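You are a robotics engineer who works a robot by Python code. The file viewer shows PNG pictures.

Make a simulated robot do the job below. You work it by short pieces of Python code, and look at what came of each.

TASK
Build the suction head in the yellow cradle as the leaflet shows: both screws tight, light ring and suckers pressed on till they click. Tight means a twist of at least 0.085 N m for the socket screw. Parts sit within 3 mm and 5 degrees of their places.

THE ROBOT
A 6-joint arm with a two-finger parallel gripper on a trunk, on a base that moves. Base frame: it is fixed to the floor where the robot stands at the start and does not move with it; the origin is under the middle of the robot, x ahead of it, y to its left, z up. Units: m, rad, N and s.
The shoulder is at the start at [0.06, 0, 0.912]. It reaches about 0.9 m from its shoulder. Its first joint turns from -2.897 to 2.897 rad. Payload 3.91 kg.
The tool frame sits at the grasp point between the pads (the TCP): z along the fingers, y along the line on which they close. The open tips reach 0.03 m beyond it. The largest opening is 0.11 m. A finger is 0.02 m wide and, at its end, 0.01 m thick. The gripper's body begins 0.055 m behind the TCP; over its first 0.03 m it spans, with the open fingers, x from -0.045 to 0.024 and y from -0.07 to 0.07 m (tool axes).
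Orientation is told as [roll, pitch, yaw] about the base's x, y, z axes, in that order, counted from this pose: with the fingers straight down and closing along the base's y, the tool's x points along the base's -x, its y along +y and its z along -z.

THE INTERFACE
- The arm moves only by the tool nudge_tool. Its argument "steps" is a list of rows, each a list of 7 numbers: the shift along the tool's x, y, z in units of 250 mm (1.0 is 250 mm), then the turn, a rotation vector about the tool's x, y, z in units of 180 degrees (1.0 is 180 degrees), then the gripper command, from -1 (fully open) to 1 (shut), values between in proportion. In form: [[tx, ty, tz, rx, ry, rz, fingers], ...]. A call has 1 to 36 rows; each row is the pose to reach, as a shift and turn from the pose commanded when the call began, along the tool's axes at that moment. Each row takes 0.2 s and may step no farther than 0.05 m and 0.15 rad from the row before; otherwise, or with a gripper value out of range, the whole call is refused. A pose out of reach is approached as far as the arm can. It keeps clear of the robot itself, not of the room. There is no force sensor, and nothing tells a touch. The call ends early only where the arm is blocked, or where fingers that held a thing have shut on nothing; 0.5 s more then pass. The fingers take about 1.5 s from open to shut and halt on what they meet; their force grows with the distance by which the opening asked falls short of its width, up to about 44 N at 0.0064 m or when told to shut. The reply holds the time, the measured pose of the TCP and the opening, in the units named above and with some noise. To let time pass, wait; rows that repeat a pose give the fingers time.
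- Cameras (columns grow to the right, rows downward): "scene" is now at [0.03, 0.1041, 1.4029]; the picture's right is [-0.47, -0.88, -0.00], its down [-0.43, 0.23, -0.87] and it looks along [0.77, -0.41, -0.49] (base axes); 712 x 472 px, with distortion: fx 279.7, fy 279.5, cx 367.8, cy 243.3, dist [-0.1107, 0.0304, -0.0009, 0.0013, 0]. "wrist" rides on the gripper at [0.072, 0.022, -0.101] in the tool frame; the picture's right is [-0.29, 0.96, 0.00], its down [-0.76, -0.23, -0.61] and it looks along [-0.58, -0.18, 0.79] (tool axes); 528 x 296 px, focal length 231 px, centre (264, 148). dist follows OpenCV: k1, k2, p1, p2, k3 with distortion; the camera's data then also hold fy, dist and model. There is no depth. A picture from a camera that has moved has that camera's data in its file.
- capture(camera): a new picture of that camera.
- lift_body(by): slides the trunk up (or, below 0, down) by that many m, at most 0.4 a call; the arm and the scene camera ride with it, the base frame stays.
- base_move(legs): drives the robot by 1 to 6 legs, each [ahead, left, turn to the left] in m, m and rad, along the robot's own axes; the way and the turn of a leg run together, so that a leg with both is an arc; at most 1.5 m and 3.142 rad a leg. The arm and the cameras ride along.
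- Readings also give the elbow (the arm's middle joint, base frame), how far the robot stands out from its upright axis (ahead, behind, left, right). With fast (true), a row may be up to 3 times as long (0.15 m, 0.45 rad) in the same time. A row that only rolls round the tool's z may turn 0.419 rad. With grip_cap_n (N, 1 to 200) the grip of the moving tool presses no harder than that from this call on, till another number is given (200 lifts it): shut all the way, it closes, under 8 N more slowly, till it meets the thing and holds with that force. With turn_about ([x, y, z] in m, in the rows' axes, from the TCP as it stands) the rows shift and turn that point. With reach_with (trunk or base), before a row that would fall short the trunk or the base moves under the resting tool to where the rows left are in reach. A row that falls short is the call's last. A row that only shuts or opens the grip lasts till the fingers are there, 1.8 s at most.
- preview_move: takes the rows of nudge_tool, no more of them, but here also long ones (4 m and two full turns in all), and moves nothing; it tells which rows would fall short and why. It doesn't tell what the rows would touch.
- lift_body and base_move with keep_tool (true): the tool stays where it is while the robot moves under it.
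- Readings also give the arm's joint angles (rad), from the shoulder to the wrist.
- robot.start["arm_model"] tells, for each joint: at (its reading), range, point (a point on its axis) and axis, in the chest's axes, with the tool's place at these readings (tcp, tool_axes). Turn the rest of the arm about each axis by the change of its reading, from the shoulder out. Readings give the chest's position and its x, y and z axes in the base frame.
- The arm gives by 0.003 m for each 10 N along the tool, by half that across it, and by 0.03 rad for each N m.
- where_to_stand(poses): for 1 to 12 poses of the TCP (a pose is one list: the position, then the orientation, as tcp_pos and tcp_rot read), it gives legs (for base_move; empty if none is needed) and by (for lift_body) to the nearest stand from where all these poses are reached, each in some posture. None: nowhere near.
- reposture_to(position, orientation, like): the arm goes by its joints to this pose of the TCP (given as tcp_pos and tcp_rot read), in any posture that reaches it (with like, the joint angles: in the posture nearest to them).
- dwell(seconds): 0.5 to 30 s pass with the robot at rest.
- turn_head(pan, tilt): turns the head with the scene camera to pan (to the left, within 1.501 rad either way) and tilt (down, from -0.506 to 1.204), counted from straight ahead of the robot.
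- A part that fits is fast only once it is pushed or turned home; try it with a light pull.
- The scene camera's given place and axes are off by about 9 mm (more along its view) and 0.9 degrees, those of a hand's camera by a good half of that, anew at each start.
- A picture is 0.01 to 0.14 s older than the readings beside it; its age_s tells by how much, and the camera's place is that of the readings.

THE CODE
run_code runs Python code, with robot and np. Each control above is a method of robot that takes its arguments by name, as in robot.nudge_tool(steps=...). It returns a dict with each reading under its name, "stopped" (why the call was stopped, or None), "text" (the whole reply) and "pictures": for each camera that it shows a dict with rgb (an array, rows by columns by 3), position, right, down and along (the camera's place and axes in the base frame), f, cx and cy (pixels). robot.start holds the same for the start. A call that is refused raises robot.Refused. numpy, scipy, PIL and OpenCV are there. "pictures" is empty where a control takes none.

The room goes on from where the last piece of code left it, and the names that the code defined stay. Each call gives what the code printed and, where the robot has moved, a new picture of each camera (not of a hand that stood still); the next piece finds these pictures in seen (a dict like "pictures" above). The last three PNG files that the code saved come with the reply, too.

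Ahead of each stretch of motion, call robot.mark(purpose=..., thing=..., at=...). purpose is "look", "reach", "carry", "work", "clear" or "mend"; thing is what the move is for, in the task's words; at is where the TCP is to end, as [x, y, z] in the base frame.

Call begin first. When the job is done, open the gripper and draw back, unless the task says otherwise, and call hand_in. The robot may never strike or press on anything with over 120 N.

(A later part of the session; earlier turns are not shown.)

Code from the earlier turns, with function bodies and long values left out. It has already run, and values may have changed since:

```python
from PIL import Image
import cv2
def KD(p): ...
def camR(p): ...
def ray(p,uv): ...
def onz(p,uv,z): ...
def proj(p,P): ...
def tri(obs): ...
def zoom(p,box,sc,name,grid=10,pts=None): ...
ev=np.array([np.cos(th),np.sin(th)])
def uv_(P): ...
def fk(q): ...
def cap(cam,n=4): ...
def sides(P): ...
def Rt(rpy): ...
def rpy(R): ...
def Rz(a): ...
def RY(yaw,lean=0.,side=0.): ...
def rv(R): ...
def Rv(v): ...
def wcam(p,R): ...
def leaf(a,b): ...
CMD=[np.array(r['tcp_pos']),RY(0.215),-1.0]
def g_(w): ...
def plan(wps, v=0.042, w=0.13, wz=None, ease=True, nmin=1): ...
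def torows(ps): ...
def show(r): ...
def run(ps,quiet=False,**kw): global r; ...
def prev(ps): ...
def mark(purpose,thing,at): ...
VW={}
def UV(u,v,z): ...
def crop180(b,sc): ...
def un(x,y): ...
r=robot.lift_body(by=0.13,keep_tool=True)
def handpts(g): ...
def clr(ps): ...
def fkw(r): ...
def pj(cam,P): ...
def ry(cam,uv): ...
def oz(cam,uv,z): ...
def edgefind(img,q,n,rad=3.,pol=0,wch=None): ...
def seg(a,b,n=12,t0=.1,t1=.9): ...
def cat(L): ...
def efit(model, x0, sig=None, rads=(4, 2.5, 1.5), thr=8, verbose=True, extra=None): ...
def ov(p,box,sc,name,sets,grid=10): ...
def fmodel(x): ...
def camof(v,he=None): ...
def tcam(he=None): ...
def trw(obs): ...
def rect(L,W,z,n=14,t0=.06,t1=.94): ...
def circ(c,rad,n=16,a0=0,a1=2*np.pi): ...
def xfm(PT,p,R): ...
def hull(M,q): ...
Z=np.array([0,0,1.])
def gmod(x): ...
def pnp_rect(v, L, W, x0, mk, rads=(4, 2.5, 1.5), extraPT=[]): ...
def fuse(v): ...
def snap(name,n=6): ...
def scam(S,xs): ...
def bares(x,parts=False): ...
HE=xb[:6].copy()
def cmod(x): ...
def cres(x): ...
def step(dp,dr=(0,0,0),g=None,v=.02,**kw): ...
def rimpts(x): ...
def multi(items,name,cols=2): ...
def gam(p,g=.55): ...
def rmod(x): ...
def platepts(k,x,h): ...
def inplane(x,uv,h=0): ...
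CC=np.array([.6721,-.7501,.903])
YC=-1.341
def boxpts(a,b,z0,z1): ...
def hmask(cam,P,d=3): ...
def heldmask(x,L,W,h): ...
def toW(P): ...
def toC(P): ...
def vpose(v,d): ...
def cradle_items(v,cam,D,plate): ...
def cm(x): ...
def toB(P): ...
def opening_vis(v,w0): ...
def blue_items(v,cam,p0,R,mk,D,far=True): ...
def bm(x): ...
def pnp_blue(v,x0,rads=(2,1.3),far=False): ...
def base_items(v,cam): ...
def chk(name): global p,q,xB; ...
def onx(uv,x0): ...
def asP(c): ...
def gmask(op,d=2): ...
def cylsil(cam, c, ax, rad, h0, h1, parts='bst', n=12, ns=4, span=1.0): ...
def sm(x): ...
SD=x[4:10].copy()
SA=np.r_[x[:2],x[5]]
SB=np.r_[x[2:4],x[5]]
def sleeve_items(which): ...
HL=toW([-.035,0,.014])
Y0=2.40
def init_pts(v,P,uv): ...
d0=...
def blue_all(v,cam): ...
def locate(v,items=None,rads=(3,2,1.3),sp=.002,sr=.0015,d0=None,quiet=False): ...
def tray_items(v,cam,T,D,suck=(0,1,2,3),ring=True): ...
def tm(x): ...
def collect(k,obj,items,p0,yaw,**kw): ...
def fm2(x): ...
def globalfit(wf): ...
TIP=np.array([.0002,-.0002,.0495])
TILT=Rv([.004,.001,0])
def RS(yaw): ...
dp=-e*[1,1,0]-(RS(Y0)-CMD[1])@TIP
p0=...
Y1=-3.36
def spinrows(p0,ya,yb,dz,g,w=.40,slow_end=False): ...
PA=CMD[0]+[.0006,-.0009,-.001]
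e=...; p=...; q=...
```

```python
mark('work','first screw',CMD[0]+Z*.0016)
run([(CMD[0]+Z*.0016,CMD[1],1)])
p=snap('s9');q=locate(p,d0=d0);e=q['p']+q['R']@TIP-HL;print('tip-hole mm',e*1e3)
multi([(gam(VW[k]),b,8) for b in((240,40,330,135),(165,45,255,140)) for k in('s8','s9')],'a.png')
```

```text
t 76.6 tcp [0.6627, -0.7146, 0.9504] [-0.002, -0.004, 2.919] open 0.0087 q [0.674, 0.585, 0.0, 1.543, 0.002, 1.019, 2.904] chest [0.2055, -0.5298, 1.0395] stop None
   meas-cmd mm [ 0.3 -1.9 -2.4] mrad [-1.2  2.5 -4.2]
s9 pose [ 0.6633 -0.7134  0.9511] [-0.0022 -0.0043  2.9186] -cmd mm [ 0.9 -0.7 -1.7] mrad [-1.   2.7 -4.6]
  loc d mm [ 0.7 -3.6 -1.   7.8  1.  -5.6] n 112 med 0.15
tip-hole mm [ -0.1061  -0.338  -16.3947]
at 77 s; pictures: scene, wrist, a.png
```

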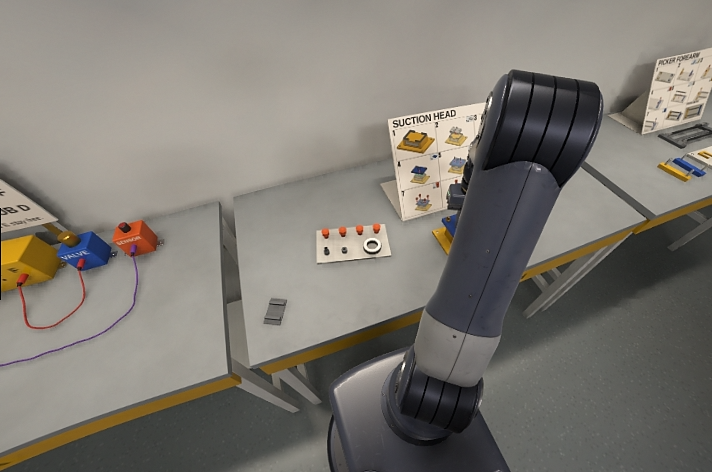

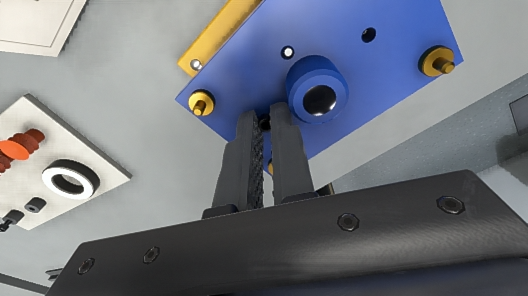

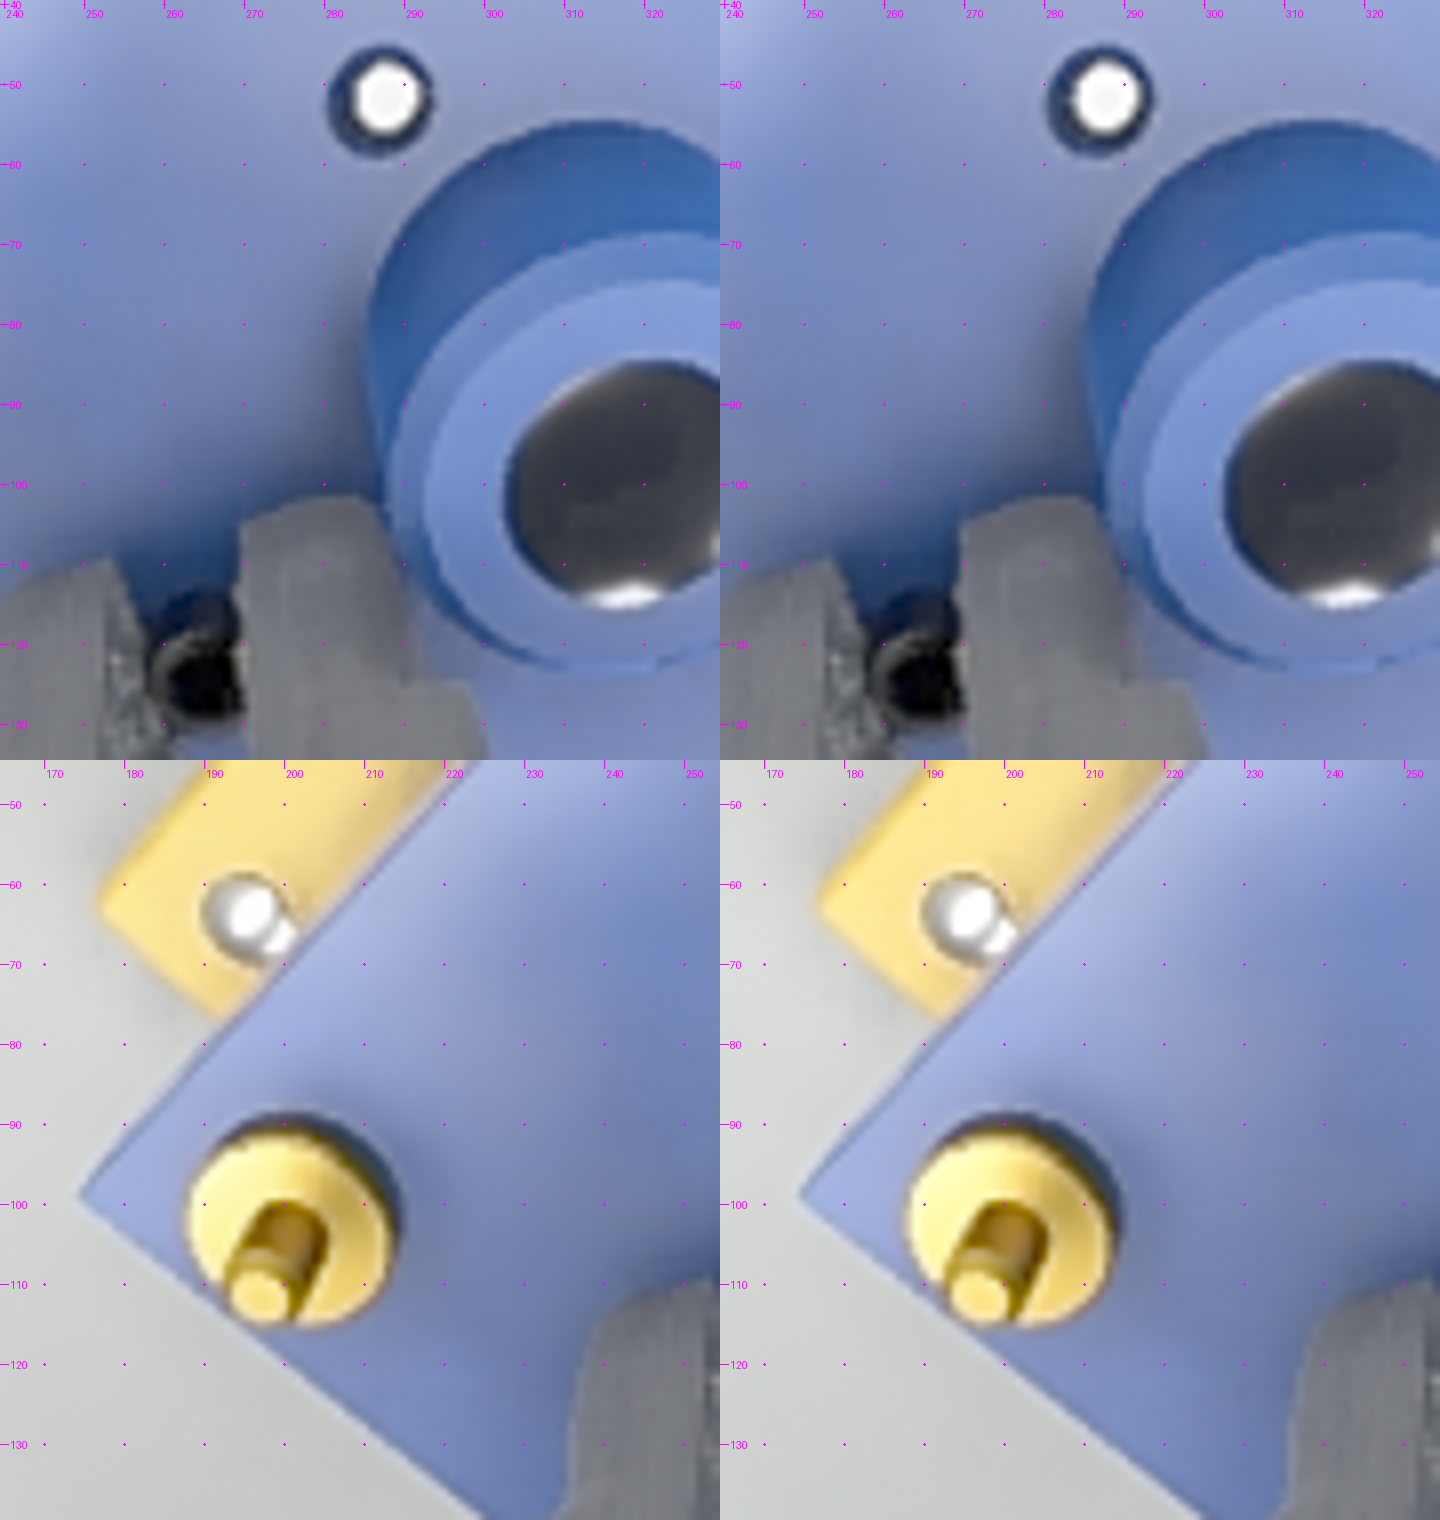

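```python
GO=g_(.0135);p0=CMD[0].copy()
mark('work','first screw',p0)
run([(p0,RS(Y1),GO)])
def holeintool(name,H,d0):
    global p,q
    p=snap(name);q=locate(p,d0=d0,rads=(4,2.5,1.5,1.2));e=q['R'].T@(H-q['p']);print('  hole in tool mm',np.round(e*1e3,2),' world off',np.round((q['R']@(e*[1,1,0]))*1e3,2),'yaw-cmd mrad',np.round(rv(q['R']@CMD[1].T)[2]*1e3,1));return e
if .0115<r['opening']<.0155:
    run(spinrows(p0,Y1,-.6,0,GO));e=holeintool('s10',HL,np.r_[0,-.001,-.001,0,0,0])
    run(spinrows(p0,-.6,Y0,0,GO));e=holeintool('s11',HL,d0)
    multi([(gam(VW[k]),(235,85,305,145),11,[pj(camof(VW[k]['q']),circ(HL+Z*.0096,.0046,20)[0])]) for k in('s10','s11')],'a.png')
```

```text
t 77.2 tcp [0.6641, -0.7139, 0.9536] [0.0, -0.002, 2.922] open 0.0132 q [0.672, 0.583, 0.0, 1.541, 0.002, 1.019, 2.902] chest [0.2056, -0.5296, 1.0397] stop None
   meas-cmd mm [ 1.7 -1.2  0.8] mrad [-3.6  1.  -1.2]
t 79.2 tcp [0.6629, -0.7122, 0.9528] [-0.001, 0.003, -0.599] open 0.0132 q [0.67, 0.583, 0.0, 1.545, -0.002, 1.018, 0.143] chest [0.2055, -0.5295, 1.0396] stop None
   meas-cmd mm [ 0.5  0.5 -0. ] mrad [-3.1  2.   1. ]
s10 pose [ 0.6631 -0.7123  0.9523] [-0.0014  0.0043 -0.5991] -cmd mm [ 0.7  0.4 -0.5] mrad [-2.7  3.3  0.9]
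  loc d mm [-1.2 -1.7 -1.3  0.  -2.7 -0.7] n 148 med 0.13
  hole in tool mm [-3.07 -0.37 33.97]  world off [ 2.33 -2.04 -0.01] yaw-cmd mrad 0.1
t 81.6 tcp [0.6644, -0.7141, 0.9524] [-0.001, -0.004, 2.402] open 0.0132 q [0.672, 0.585, 0.0, 1.539, 0.005, 1.023, -2.862] chest [0.2055, -0.5295, 1.0396] stop None
   meas-cmd mm [ 2.  -1.4 -0.4] mrad [-0.6  1.3  2. ]
s11 pose [ 0.6645 -0.7132  0.9525] [-0.0017 -0.0045  2.4011] -cmd mm [ 2.1 -0.5 -0.3] mrad [0.3 1.2 1.1]
  loc d mm [ 0.1 -3.8 -0.8  4.4 -0.3 -0.5] n 93 med 0.10
  hole in tool mm [-0.76 -0.26 34.69]  world off [-0.38  0.71  0.01] yaw-cmd mrad 0.6
at 82 s; pictures: scene, wrist, a.png
```

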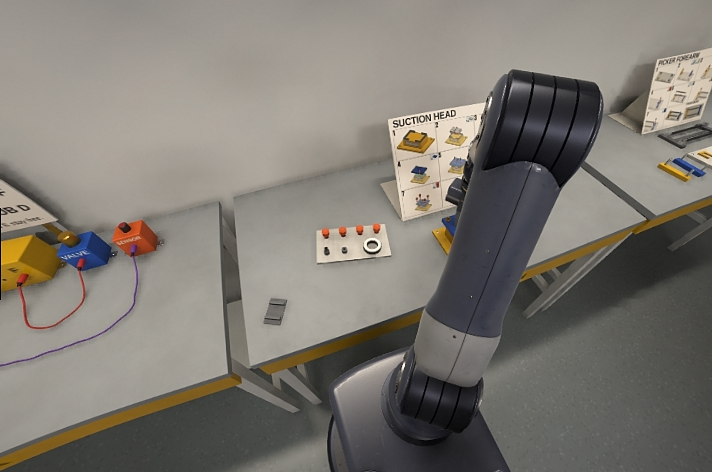

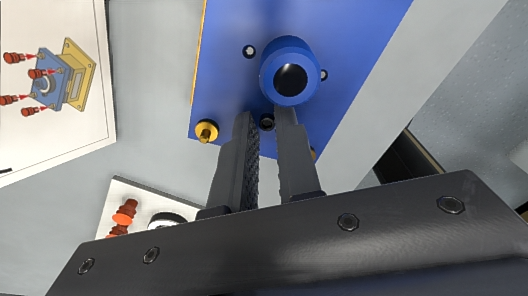

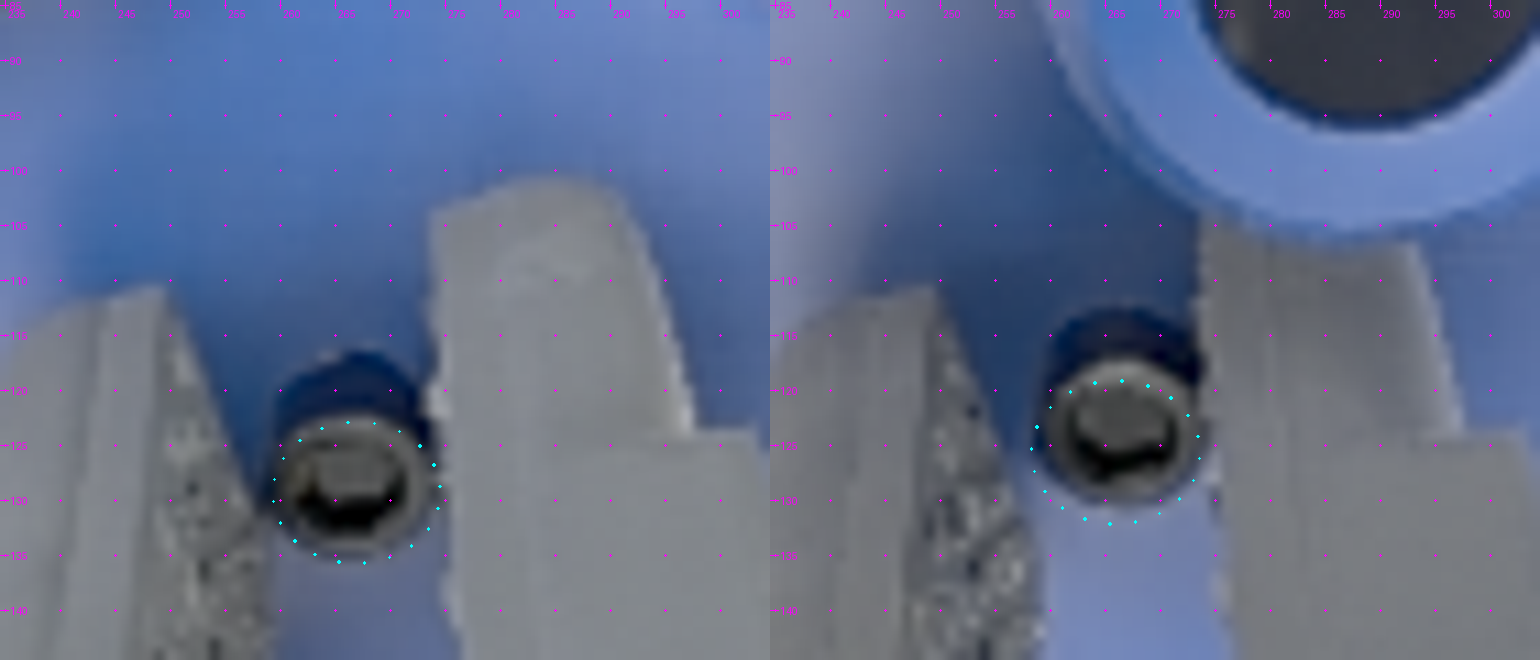

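```python
def headfit(keys,H,h0,fixxy=None):
    def mod(x):
        out=[]
        for k in keys:
            c=camof(VW[k]['q']);o=H+[x[0],x[1],0]
            out.append((VW[k],c,*cylsil(c,o,Z,x[3],x[2]-x[4],x[2],'bt',14),dict(mask=gmask(VW[k]['r']['opening'],1))))
        return out
    x0=[0,0,h0,.0046,.0058] if fixxy is None else [fixxy[0],fixxy[1],h0,fixxy[3],fixxy[4]]
    x=efit(mod,x0,[.001,.001,.002,.0005,.001] if fixxy is None else [.00005,.00005,.003,.00005,.00005],rads=(2.5,1.5,1.),thr=4,verbose=False);print('  head',np.round(x*1e3,2));return x,mod(x)
xhd,m=headfit(['s10','s11'],HL,.0083)
multi([(gam(a[0]),(235,85,305,145),11,[pj(a[1],a[2])]) for a in m],'b.png')
PA=CMD[0]+[.0013,-.0009,-.0014]
mark('work','first screw',PA-Z*.0009)
run([(PA,RS(Y0),GO),(PA,RS(Y0),1)]+spinrows(PA,Y0,Y1,-.0009,1,w=.36),grip_cap_n=20)
e=holeintool('s12',HL,d0);x,m=headfit(['s12'],HL,xhd[2]-.0009,xhd)
multi([(gam(VW[k]),(235,85,305,145),11) for k in('s9','s12')],'a.png')
```

```text
head [-0.03 -0.4   8.95  4.52  6.98]
t 85.9 tcp [0.6654, -0.714, 0.9518] [-0.001, 0.002, 2.92] open 0.0091 q [0.672, 0.586, 0.0, 1.541, 0.0, 1.011, 2.906] chest [0.2056, -0.5298, 1.0396] stop None
   meas-cmd mm [ 1.7 -0.4  1.3] mrad [-3.5 -3.2 -3.2]
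s12 pose [ 0.6654 -0.714   0.9516] [0.0001 0.0028 2.9194] -cmd mm [ 1.7 -0.4  1.1] mrad [-4.8 -3.7 -3.8]
  loc d mm [ 1.3 -2.4 -1.9  1.7  5.3  9.7] n 118 med 0.17
  hole in tool mm [-2.48  0.16 32.65]  world off [-2.46  0.36  0.01] yaw-cmd mrad 5.9
  head [-0.04 -0.42  6.98  4.27  6.96]
at 86 s; pictures: scene, wrist, b.png, a.png
```

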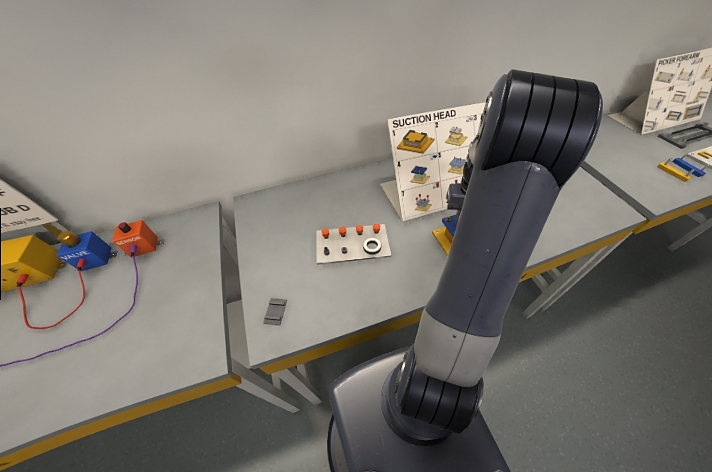

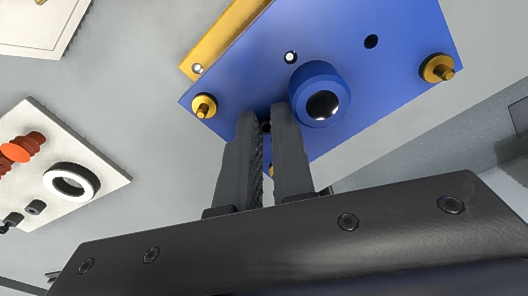

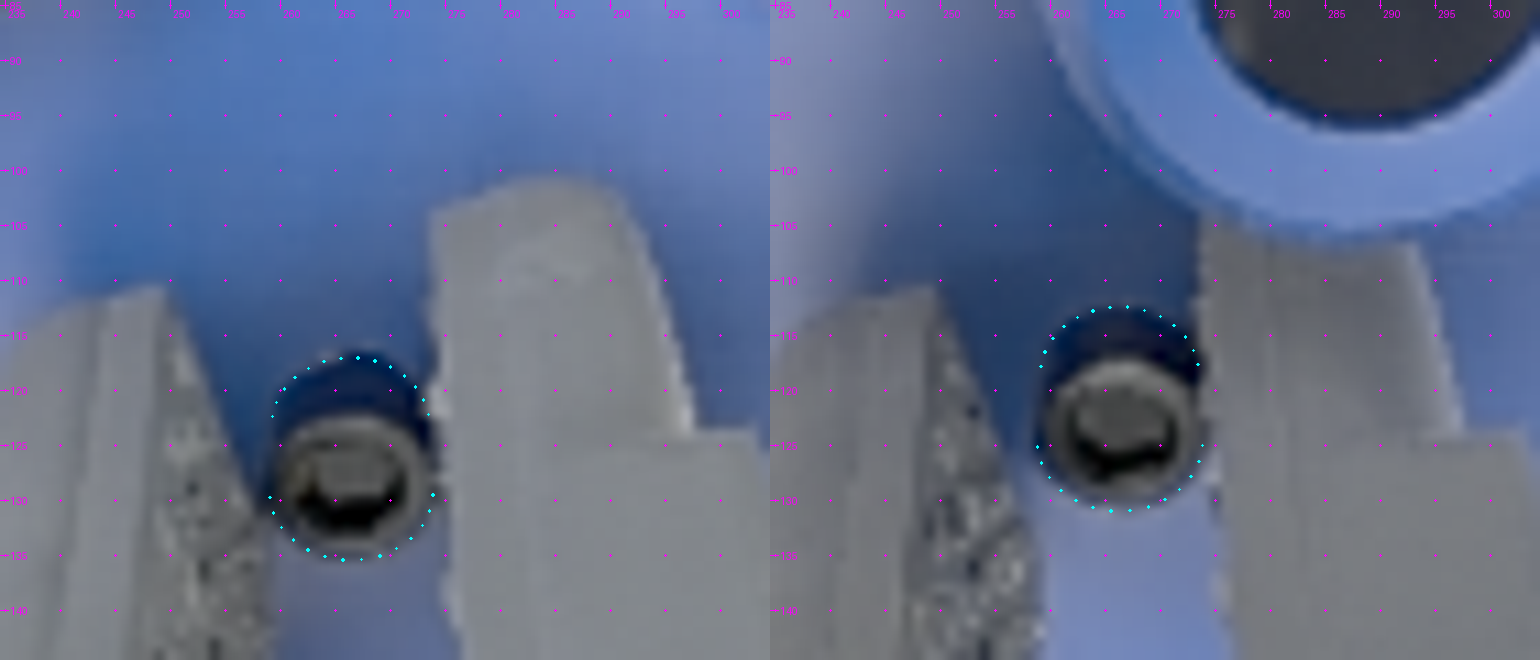

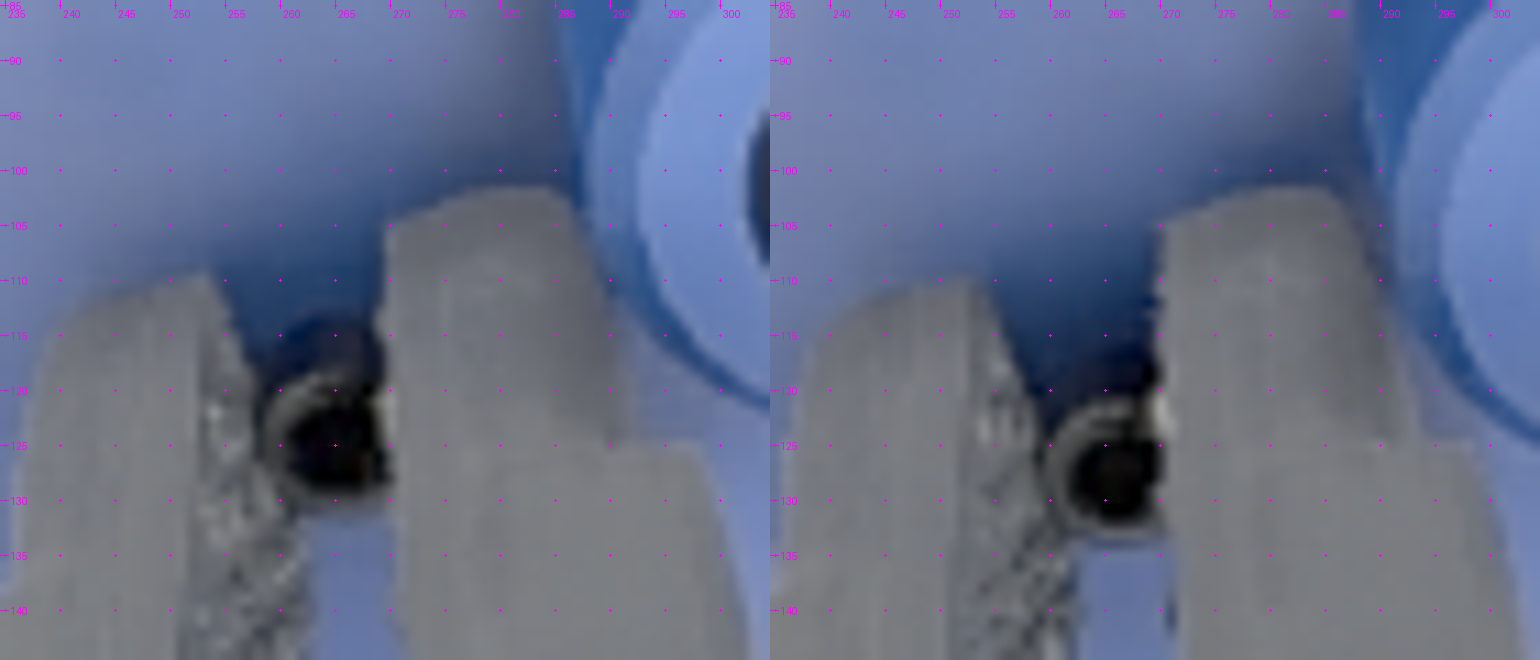

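```python
AX=np.array([-.0019,-.0003,0])
p0=CMD[0]+[-.0004,-.0004,0]
mark('work','first screw',p0)
run([(CMD[0],RS(Y1),GO)]+spinrows(p0,Y1,Y0,0,GO))
e=holeintool('s13',HL,d0);x,m=headfit(['s13'],HL,xhd[2]-.0009,xhd)
def topview(k,H,h,sz=.007,n=420):
    v=VW[k];g=np.linspace(-sz,sz,n);X,Y=np.meshgrid(g,-g);P=np.c_[X.ravel(),Y.ravel(),0*X.ravel()+h]+H
    u=pj(camof(v['q']),P).reshape(n,n,2).astype(np.float32);return cv2.remap(gam(v)['rgb'],u[...,0],u[...,1],cv2.INTER_CUBIC)
Image.fromarray(np.hstack([topview(k,HL+[xhd[0],xhd[1],0],h) for k,h in(('s10',xhd[2]),('s11',xhd[2]),('s13',x[2]))])).save('b.png')
multi([(gam(VW[k]),(235,40,335,145),8) for k in('s11','s13')],'a.png')
```

```text
t 89.9 tcp [0.6649, -0.7145, 0.9518] [0.002, 0.001, 2.398] open 0.0139 q [0.674, 0.586, 0.0, 1.541, -0.002, 1.011, -2.855] chest [0.2055, -0.5296, 1.0396] stop None
   meas-cmd mm [ 1.6 -0.5  1.3] mrad [-6.2 -0.4 -2. ]
s13 pose [ 0.6652 -0.7147  0.9515] [0.0017 0.003  2.3976] -cmd mm [ 1.9 -0.7  1. ] mrad [-7.3 -2.1 -2.4]
  loc d mm [  0.3  -4.   -1.5   3.8  -0.9 -12. ] n 92 med 0.12
  hole in tool mm [-2.86 -0.95 32.96]  world off [-1.43  2.65 -0.  ] yaw-cmd mrad -14.4
  head [-0.03 -0.41  7.92  4.54  6.98]
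at 90 s; pictures: scene, wrist, b.png, a.png
```

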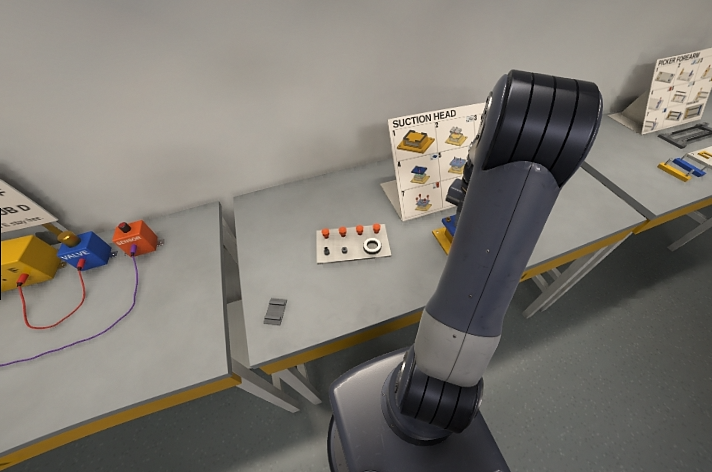

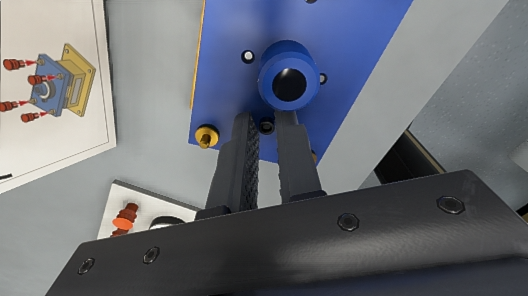

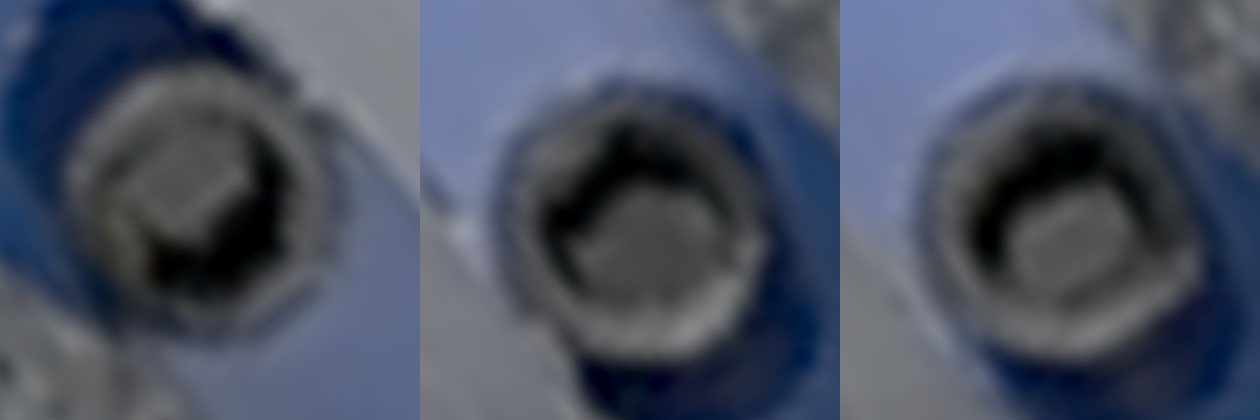

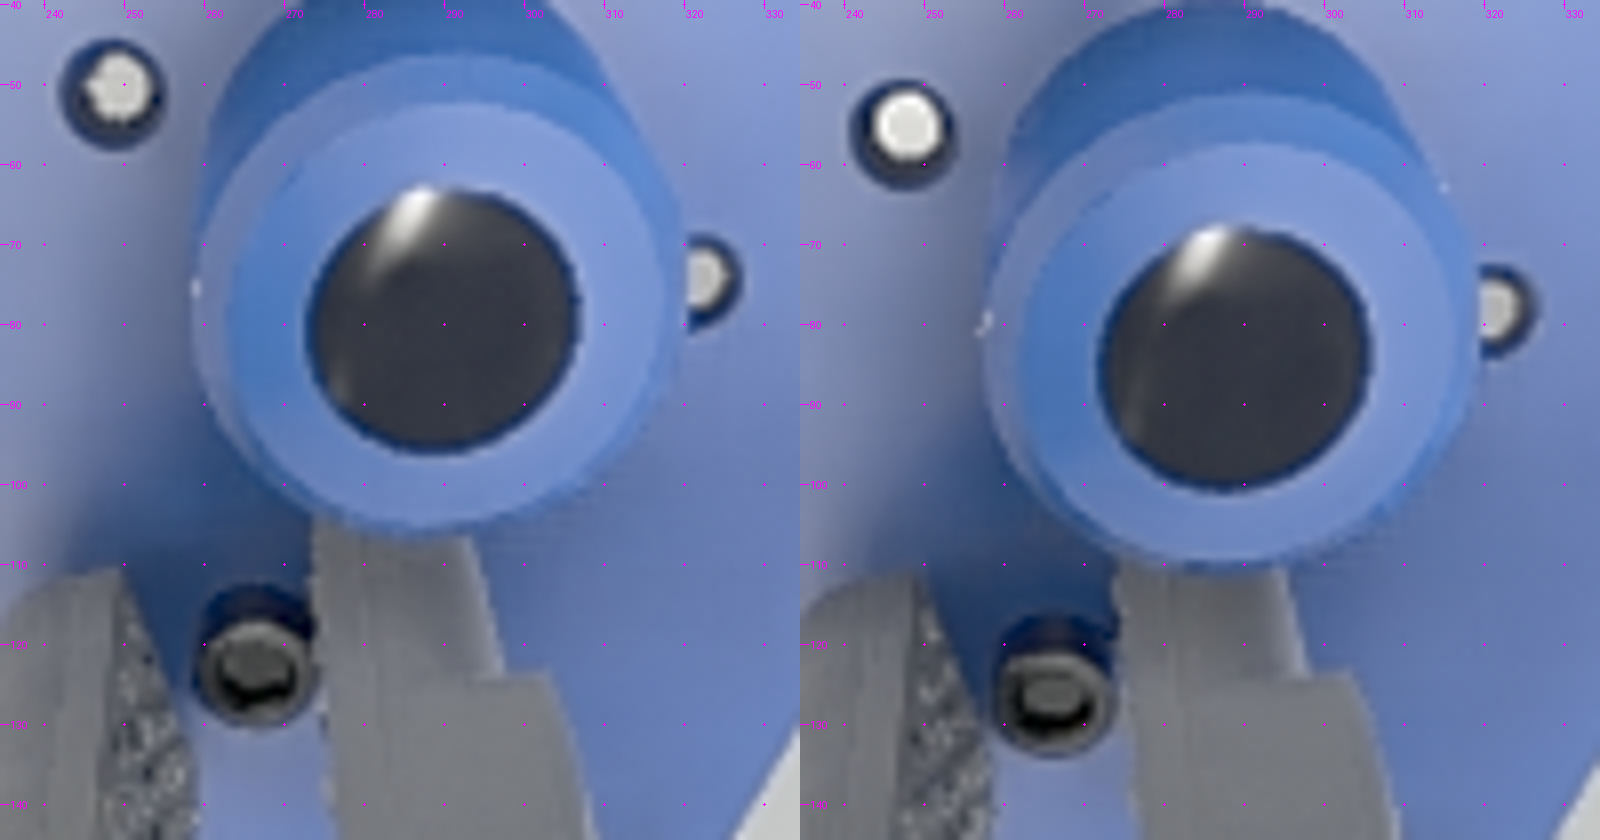

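```python
HE_old=HE.copy();dHE=np.array([.0018,.0004,-.0031])
HE=HE_old.copy();HE[:3]+=dHE
CC=CC+RY(YC)@dHE+[.0002,.0008,.0010];HL=toW([-.035,0,.014]);HR=toW([.035,0,.014])
SA=SA+RY(.5)@dHE;SB=SB+RY(.5)@dHE;SD[[1,2,4,5]]+=.0031
def gmask(op,d=2):
    M=np.zeros((296,528),np.uint8);cv2.fillPoly(M,[np.array([(44,296),(81,241),(467,168),(528,222),(528,296)])],1);tc=tcam(HE_old)
    for sg in(-1,1):
        w=op/2+.0006*(1-op/.11)
        hull(M,pj(tc,[(x,sg*(w+t),z) for x in(-.0096,.0096) for t,z in((0,.03),(.007,.03),(.0092,.026),(.0092,.002),(0,.002))]))
        hull(M,pj(tc,[(x,sg*(w+t),z) for x in(-.0096,.0096) for t,z in((0,.004),(.009,.004),(.0143,.001),(.014,-.05),(0,-.05))]))
        hull(M,pj(tc,[(x,sg*(w+t),z) for x in(-.012,.012) for t,z in((0,-.036),(.018,-.036),(.018,-.05),(0,-.05))]))
    return cv2.dilate(M,np.ones((2*d+1,2*d+1),np.uint8))
D0=np.zeros(6)
for k in('b7','b8','s4','s7','s8','s10','s11','s12','s13'):
    print(k,end='');q=locate(VW[k],d0=D0,rads=(4,2.5,1.5,1.2));print('      hole in tool',np.round(q['R'].T@(HL-q['p'])*1e3,2))
def bossm(x):
    out=[]
    for k in('b8','s4','s8','s12'):
        c=camof(VW[k]['q']);o=toW([0,0,.014]);out.append((VW[k],c,*cat([cylsil(c,o,Z,x[0],0,x[1],'bn'),circ(o+Z*x[2],x[3],16),cylsil(c,o,Z,x[4],0,x[2],'n')]),dict(mask=VW[k]['mk'])))
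    return out
xbo=efit(bossm,[.0148,.022,.024,.0075,.0128],[.002]*5,thr=5)
def headfit(keys,H,h0,fix=None):
    def mod(x):
        out=[]
        for k in keys:
            c=camof(VW[k]['q']);o=H+[x[0],x[1],0]
            out.append((VW[k],c,*cylsil(c,o,Z,x[3],x[2]-x[4],x[2],'bt',14),dict(mask=gmask(VW[k]['r']['opening'],1))))
        return out
    x0=[0,0,h0,.0045,.006] if fix is None else [fix[0],fix[1],h0,fix[3],fix[4]]
    x=efit(mod,x0,[.001,.001,.002,.0005,.001] if fix is None else [.00005,.00005,.003,.00005,.001],rads=(2.5,1.5,1.),thr=4,verbose=False);print('  head',np.round(x*1e3,2));return x,mod(x)
xhd,m=headfit(['s10','s11'],HL,.0089);headfit(['s11'],HL,.0089,xhd);headfit(['s13'],HL,.008,xhd);pass
```

```text
b7  loc d mm [-0.1 -0.2  0.  -0.4  4.6  0.8] n 163 med 0.17
      hole in tool [15.85  0.07 20.08]
b8  loc d mm [-0.  -0.7 -0.4 -0.5  0.3  1.1] n 220 med 0.14
      hole in tool [18.75  0.59 72.17]
s4  loc d mm [-0.6 -0.5 -0.4  7.1 -1.6  0.9] n 97 med 0.14
      hole in tool [-1.19 -2.71 54.07]
s7  loc d mm [ 0.4  0.6  0.3  4.5 -2.1 -0.5] n 99 med 0.13
      hole in tool [ 1.87 -0.42 32.  ]
s8  loc d mm [-0.8 -0.2  0.  10.1  2.  -5.4] n 119 med 0.17
      hole in tool [ 1.85 -0.33 30.06]
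s10  loc d mm [ 0.2 -0.4 -0.4  0.1 -3.3 -0.5] n 146 med 0.12
      hole in tool [-1.27  0.04 30.83]
s11  loc d mm [-0.8  0.3  0.3  5.  -0.7 -0.3] n 92 med 0.12
      hole in tool [ 1.    0.09 31.63]
s12  loc d mm [-0.2  1.  -0.9  1.7  5.7  9.6] n 119 med 0.16
      hole in tool [-0.69  0.56 29.54]
s13  loc d mm [ -0.6   0.2  -0.5   3.9  -0.9 -12. ] n 92 med 0.12
      hole in tool [-1.06 -0.55 29.87]
n 203 rms 0.55 med 0.31 
 x [0.01454 0.022   0.02414 0.00786 0.0126 ] 
 sd [0.00003 0.00015 0.00009 0.00004 0.00005]
  head [-0.05 -0.44  8.9   4.58  6.84]
  head [-0.09 -0.46  8.78  4.58  6.67]
  head [-0.05 -0.44  7.88  4.61  6.78]
at 90 s; pictures: none, as the robot has not moved
```

```python
q=VW['s13']['q'];HH=HL+[xhd[0],xhd[1],0]
e=q['R'].T@(HH-q['p']);PA=CMD[0]+q['R']@(e*[.7,.7,0])+Z*.0034
mark('work','first screw',PA-Z*.0009)
run([(PA,RS(Y0),GO),(PA,RS(Y0),1)]+spinrows(PA,Y0,Y1,-.0009,1,w=.36),grip_cap_n=20)
e=holeintool('s14',HH,D0);x,m=headfit(['s14'],HL,.007,xhd)
multi([(gam(VW[k]),(235,85,305,145),11) for k in('s12','s14')],'a.png')
```

```text
t 94.4 tcp [0.6645, -0.7137, 0.9535] [0.004, -0.003, 2.922] open 0.0083 q [0.672, 0.583, 0.0, 1.543, -0.005, 1.018, 2.908] chest [0.2052, -0.5294, 1.0396] stop None
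   meas-cmd mm [ 1.5 -0.2  0.5] mrad [-7.3  2.8 -1.2]
s14 pose [ 0.6635 -0.7135  0.953 ] [ 0.0041 -0.0024  2.9214] -cmd mm [ 0.5 -0.   0. ] mrad [-7.4  2.2 -1.8]
  loc d mm [-0.4  0.1 -0.5  6.8  1.  -7.2] n 121 med 0.16
  hole in tool mm [ 1.38  0.2  31.43]  world off [ 1.3  -0.51 -0.01] yaw-cmd mrad -8.9
  head [-0.04 -0.42  7.23  4.59  6.82]
at 94 s; pictures: scene, wrist, a.png
```

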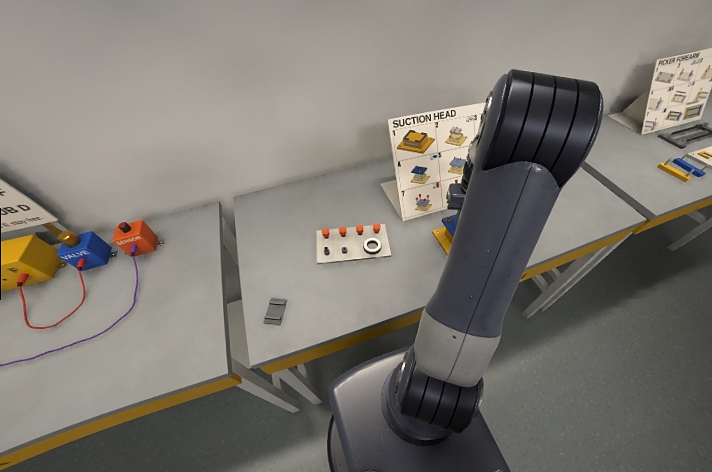

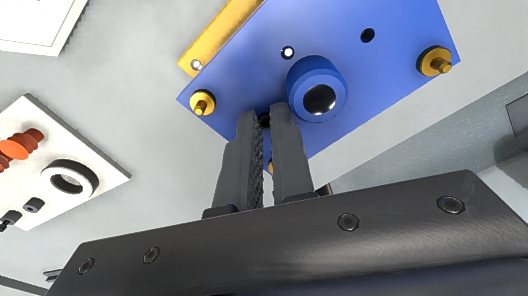

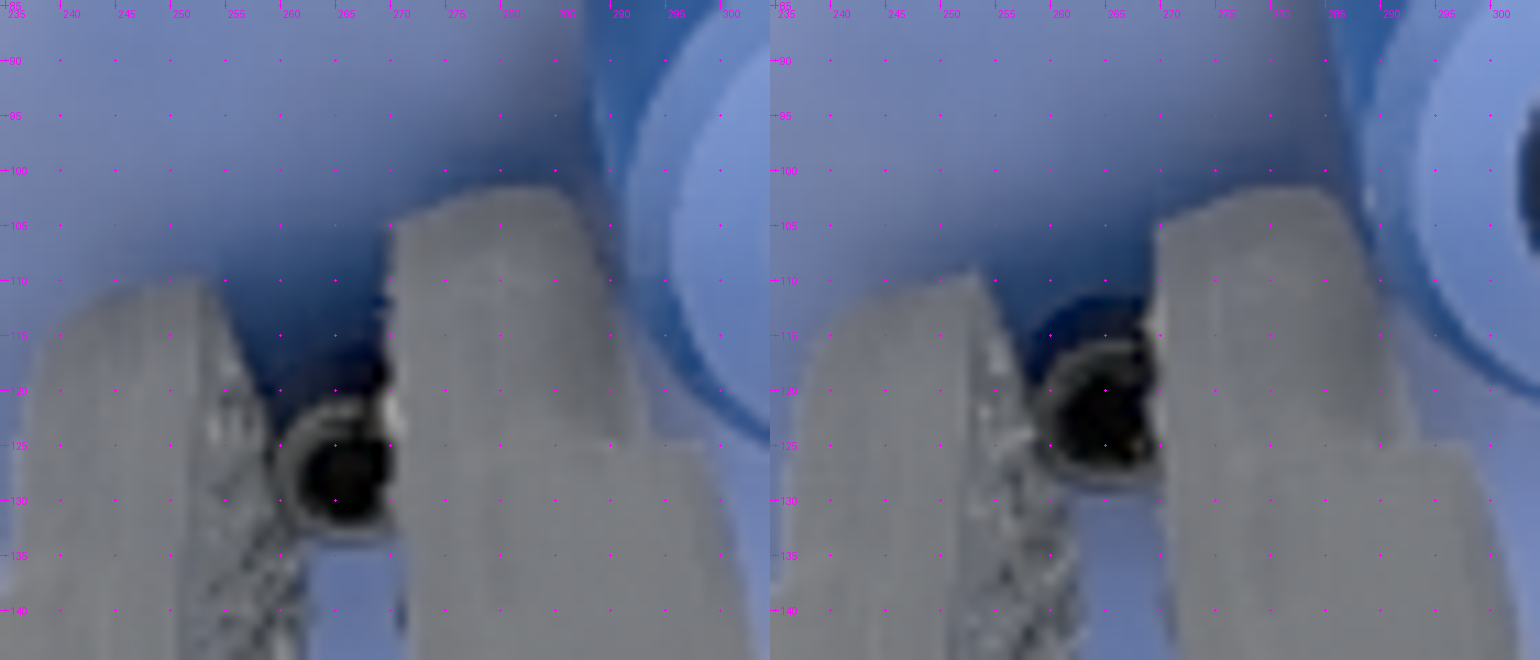

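```python
def bgmodel(k):
    v=VW[k];c=camof(v);g=cv2.GaussianBlur(v['f32'],(0,0),.8).mean(2);gx=cv2.Sobel(g,cv2.CV_32F,1,0)/8;gy=cv2.Sobel(g,cv2.CV_32F,0,1)/8
    ed=cv2.Canny(g.astype(np.uint8),40,80)>0
    M=gmask(.016,6)|gmask(.008,6)|hmask(c,toW(boxpts(.066,.046,-.012,.03)),5)
    ed&=M==0;ed[:5]=0;ed[-5:]=0;ed[:,:5]=0;ed[:,-5:]=0
    yy,xx=np.nonzero(ed);q=np.c_[xx,yy].astype(float);n=np.c_[gx[yy,xx],gy[yy,xx]];n/=np.linalg.norm(n,axis=1)[:,None]
    q,st=edgefind(v['f32'],q,n,1.,pol=1);t=np.c_[-n[:,1],n[:,0]]
    ln=np.r_[-ev*.875,.485];l0=np.array([.767,-.578,.852])
    def lift(q):
        d=ry(c,q);s1=(.853-c[0][2])/d[:,2];s2=((l0-c[0])@ln)/(d@ln);s1[s1<0]=9;s2[s2<0]=9
        P2=c[0]+d*s2[:,None];U=uv_(P2);s2[(U[:,0]<.49)|(U[:,0]>.94)]=9
        return c[0]+d*np.minimum(s1,s2)[:,None]
    P=lift(q);T=lift(q-t*.1)-P;T/=np.linalg.norm(T,axis=1)[:,None];U=uv_(P)
    ok=(st>15)&(U[:,1]>.004)&(np.linalg.norm(P-c[0],axis=1)<.7);return P[ok],T[ok]
def bgpose(k,BG):
    v=VW[k];M=v['mk']|hmask(camof(v),toW(boxpts(.066,.046,-.012,.03)),3)
    mod=lambda d:[(v,camof(vpose(v,d)),*BG,dict(mask=M,pol=1))]
    d=efit(mod,D0,[.002]*3+[.004]*3,rads=(3,2,1.2),thr=12,verbose=False);q=vpose(v,d);m=mod(d)[0];o=efit.obs[0];e=((pj(m[1],m[2])-o[0])*o[1]).sum(1)[o[2]]
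    print(k,'bg pose-cmd mm',np.round((q['p']-v['cmd'][0])*1e3,2),'mrad',np.round(rv(q['R']@v['cmd'][1].T)*1e3,2),'n',len(e),'med %.2f'%np.median(abs(e)),'q7',v['r']['joint angles'][6]);return q
BG1=bgmodel('s8')
for k in('s8','s9','s12','s14'):bgpose(k,BG1)
BG0=bgmodel('s7')
for k in('s5','s6','s7','s11','s13'):bgpose(k,BG0)
```

```text
s8 bg pose-cmd mm [ 1.03 -0.71 -0.05] mrad [-1.85  2.43 -4.59] n 2128 med 0.00 q7 2.904
s9 bg pose-cmd mm [ 1.   -0.7  -1.62] mrad [-1.86  2.4  -5.19] n 2120 med 0.04 q7 2.904
s12 bg pose-cmd mm [ 1.9  -0.3   0.31] mrad [-6.18 -3.54 -3.69] n 2093 med 0.09 q7 2.906
s14 bg pose-cmd mm [ 0.71  0.05 -0.38] mrad [-8.37  0.27 -0.51] n 2113 med 0.07 q7 2.908
s5 bg pose-cmd mm [ 1.07 -1.04 -0.71] mrad [-2.02 -4.13  0.94] n 2532 med 0.10 q7 -2.859
s6 bg pose-cmd mm [ 0.71 -1.27 -0.85] mrad [-2.11 -3.42  0.73] n 2542 med 0.08 q7 -2.861
s7 bg pose-cmd mm [ 0.29 -1.42 -0.29] mrad [-3.15 -3.03  0.55] n 2611 med 0.00 q7 -2.862
s11 bg pose-cmd mm [ 1.27 -0.74 -0.29] mrad [0.39 1.86 1.58] n 2592 med 0.05 q7 -2.862
s13 bg pose-cmd mm [ 1.01 -0.89  0.05] mrad [-7.51 -0.26 -6.98] n 2601 med 0.08 q7 -2.855
at 94 s; pictures: none, as the robot has not moved
```

```python
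mark('work','first screw',CMD[0])
run([(CMD[0],RS(Y1),GO)])
e=holeintool('s15',HH,D0);bgpose('s15',BG1);x,m=headfit(['s15'],HL,.007,xhd)
p0=CMD[0]+q['R']@(e*[.8,.8,0])
run(spinrows(p0,Y1,Y0,0.0003,GO))
e=holeintool('s16',HH,D0);bgpose('s16',BG0);x,m=headfit(['s16'],HL,.007,xhd)
Image.fromarray(np.hstack([topview(k,HH,h) for k,h in(('s11',.0088),('s13',.0079),('s16',x[2]))])).save('b.png')
```

```text
t 94.9 tcp [0.6638, -0.7147, 0.9522] [-0.005, -0.003, 2.918] open 0.0136 q [0.675, 0.586, 0.0, 1.538, 0.005, 1.021, 2.901] chest [0.2055, -0.5295, 1.0396] stop None
   meas-cmd mm [ 0.8 -1.2 -0.8] mrad [ 1.5  0.8 -5.2]
s15 pose [ 0.6642 -0.7136  0.9525] [-0.0047 -0.0027  2.9184] -cmd mm [ 1.3 -0.1 -0.5] mrad [ 1.2  0.7 -4.8]
  loc d mm [-0.6 -0.2 -0.6  8.   0.9 -7.6] n 123 med 0.19
  hole in tool mm [ 0.79  0.24 30.86]  world off [ 0.71 -0.41 -0.01] yaw-cmd mrad -12.4
s15 bg pose-cmd mm [ 1.32 -0.28 -0.94] mrad [ 0.44  0.46 -3.76] n 2097 med 0.07 q7 2.901
  head [-0.03 -0.39  4.22  4.58  3.93]
t 98.5 tcp [0.6648, -0.714, 0.9536] [-0.003, 0.001, 2.402] open 0.0136 q [0.674, 0.583, 0.0, 1.543, 0.003, 1.014, -2.864] chest [0.2054, -0.5295, 1.0396] stop None
   meas-cmd mm [ 1.2 -0.2  0.3] mrad [-2.5 -3.8  2. ]
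s16 pose [ 0.6643 -0.7136  0.9532] [-0.0033  0.0016  2.4021] -cmd mm [ 0.7  0.3 -0.1] mrad [-2.7 -4.4  2.1]
  loc d mm [-0.2 -0.2 -0.3  5.4 -3.  -2.8] n 91 med 0.13
  hole in tool mm [ 0.14  0.29 31.82]  world off [-0.1  -0.31 -0.  ] yaw-cmd mrad -0.8
s16 bg pose-cmd mm [ 0.49 -0.19 -0.78] mrad [-3.07 -4.23  1.59] n 2585 med 0.08 q7 -2.864
  head [-0.05 -0.44  7.04  4.59  6.89]
at 99 s; pictures: scene, wrist, b.png
```

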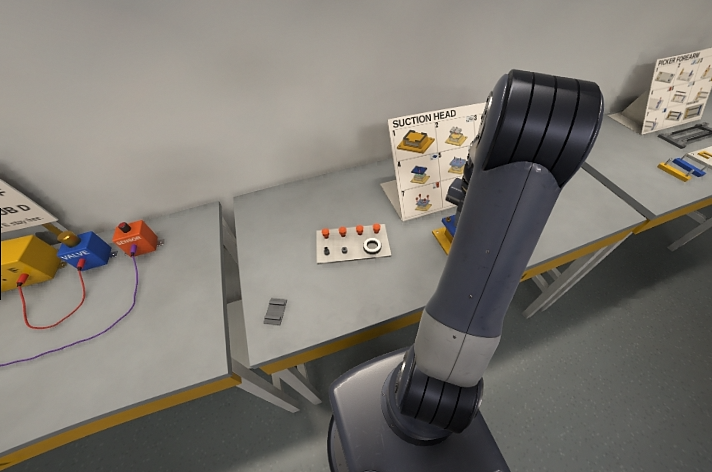

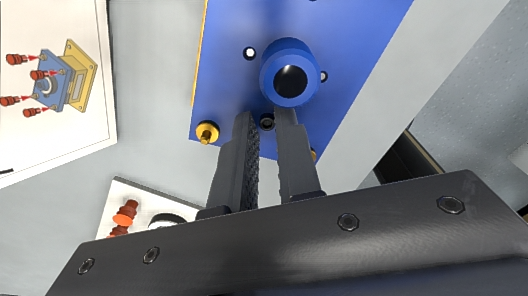

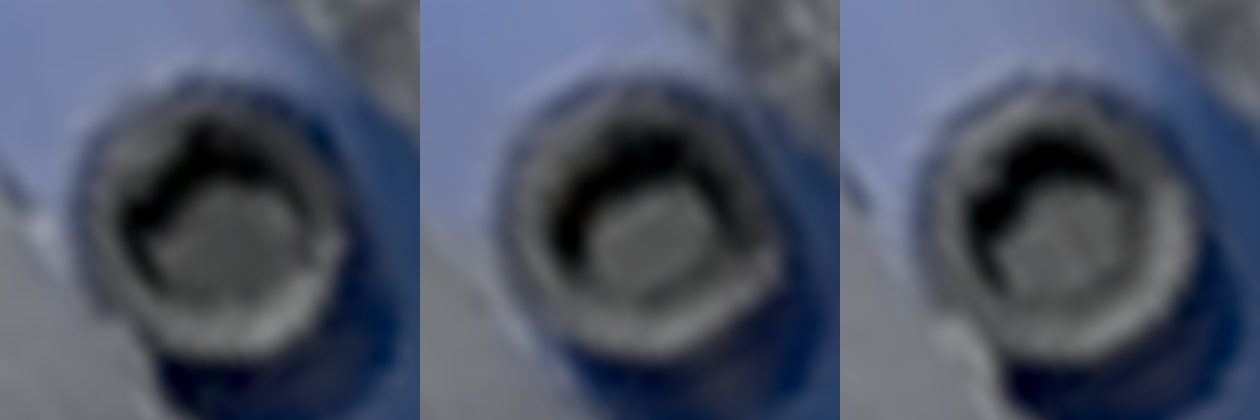

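```python
def stroke(name,thing,HH,e,zt=.0019,dz=-.0009,cap_=20,w=.36,ya=None,yb=None):
    ya=Y0 if ya is None else ya;yb=Y1 if yb is None else yb
    PA=CMD[0]+q['R']@(e*[.6,.6,0])+Z*(.03+zt-e[2])*.8
    mark('work',thing,PA+Z*dz)
    run([(PA,RS(ya),1)]+spinrows(PA,ya,yb,dz,1,w=w) if np.linalg.norm(PA-CMD[0])<1e-9 else [(PA,RS(ya),GO),(PA,RS(ya),1)]+spinrows(PA,ya,yb,dz,1,w=w),grip_cap_n=cap_)
    return holeintool(name,HH,D0)
e=stroke('s17','first screw',HH,np.array([0,0,.0319]));bgpose('s17',BG1);x,m=headfit(['s17'],HL,.0062,xhd)
multi([(gam(VW[k]),(235,85,305,145),11) for k in('s14','s17')],'a.png')
```

```text
t 103.0 tcp [0.6645, -0.7146, 0.9516] [0.001, 0.001, 2.913] open 0.0087 q [0.672, 0.585, 0.0, 1.543, -0.002, 1.011, 2.913] chest [0.2052, -0.5297, 1.0396] stop None
   meas-cmd mm [ 0.9 -0.8 -0.8] mrad [ -5.2  -1.7 -10.2]
s17 pose [ 0.6643 -0.714   0.9515] [0.0022 0.0027 2.9136] -cmd mm [ 0.7 -0.2 -0.9] mrad [-6.8 -3.2 -9.6]
  loc d mm [-0.2  0.2  0.3 10.3  2.3 -7. ] n 120 med 0.17
  hole in tool mm [ 0.19  0.18 30.74]  world off [ 0.15 -0.22 -0.  ] yaw-cmd mrad -16.5
s17 bg pose-cmd mm [ 1.22  0.12 -0.62] mrad [-7.24 -2.19 -7.41] n 2097 med 0.06 q7 2.913
  head [-0.05 -0.43  6.03  4.58  6.75]
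at 103 s; pictures: scene, wrist, a.png
```

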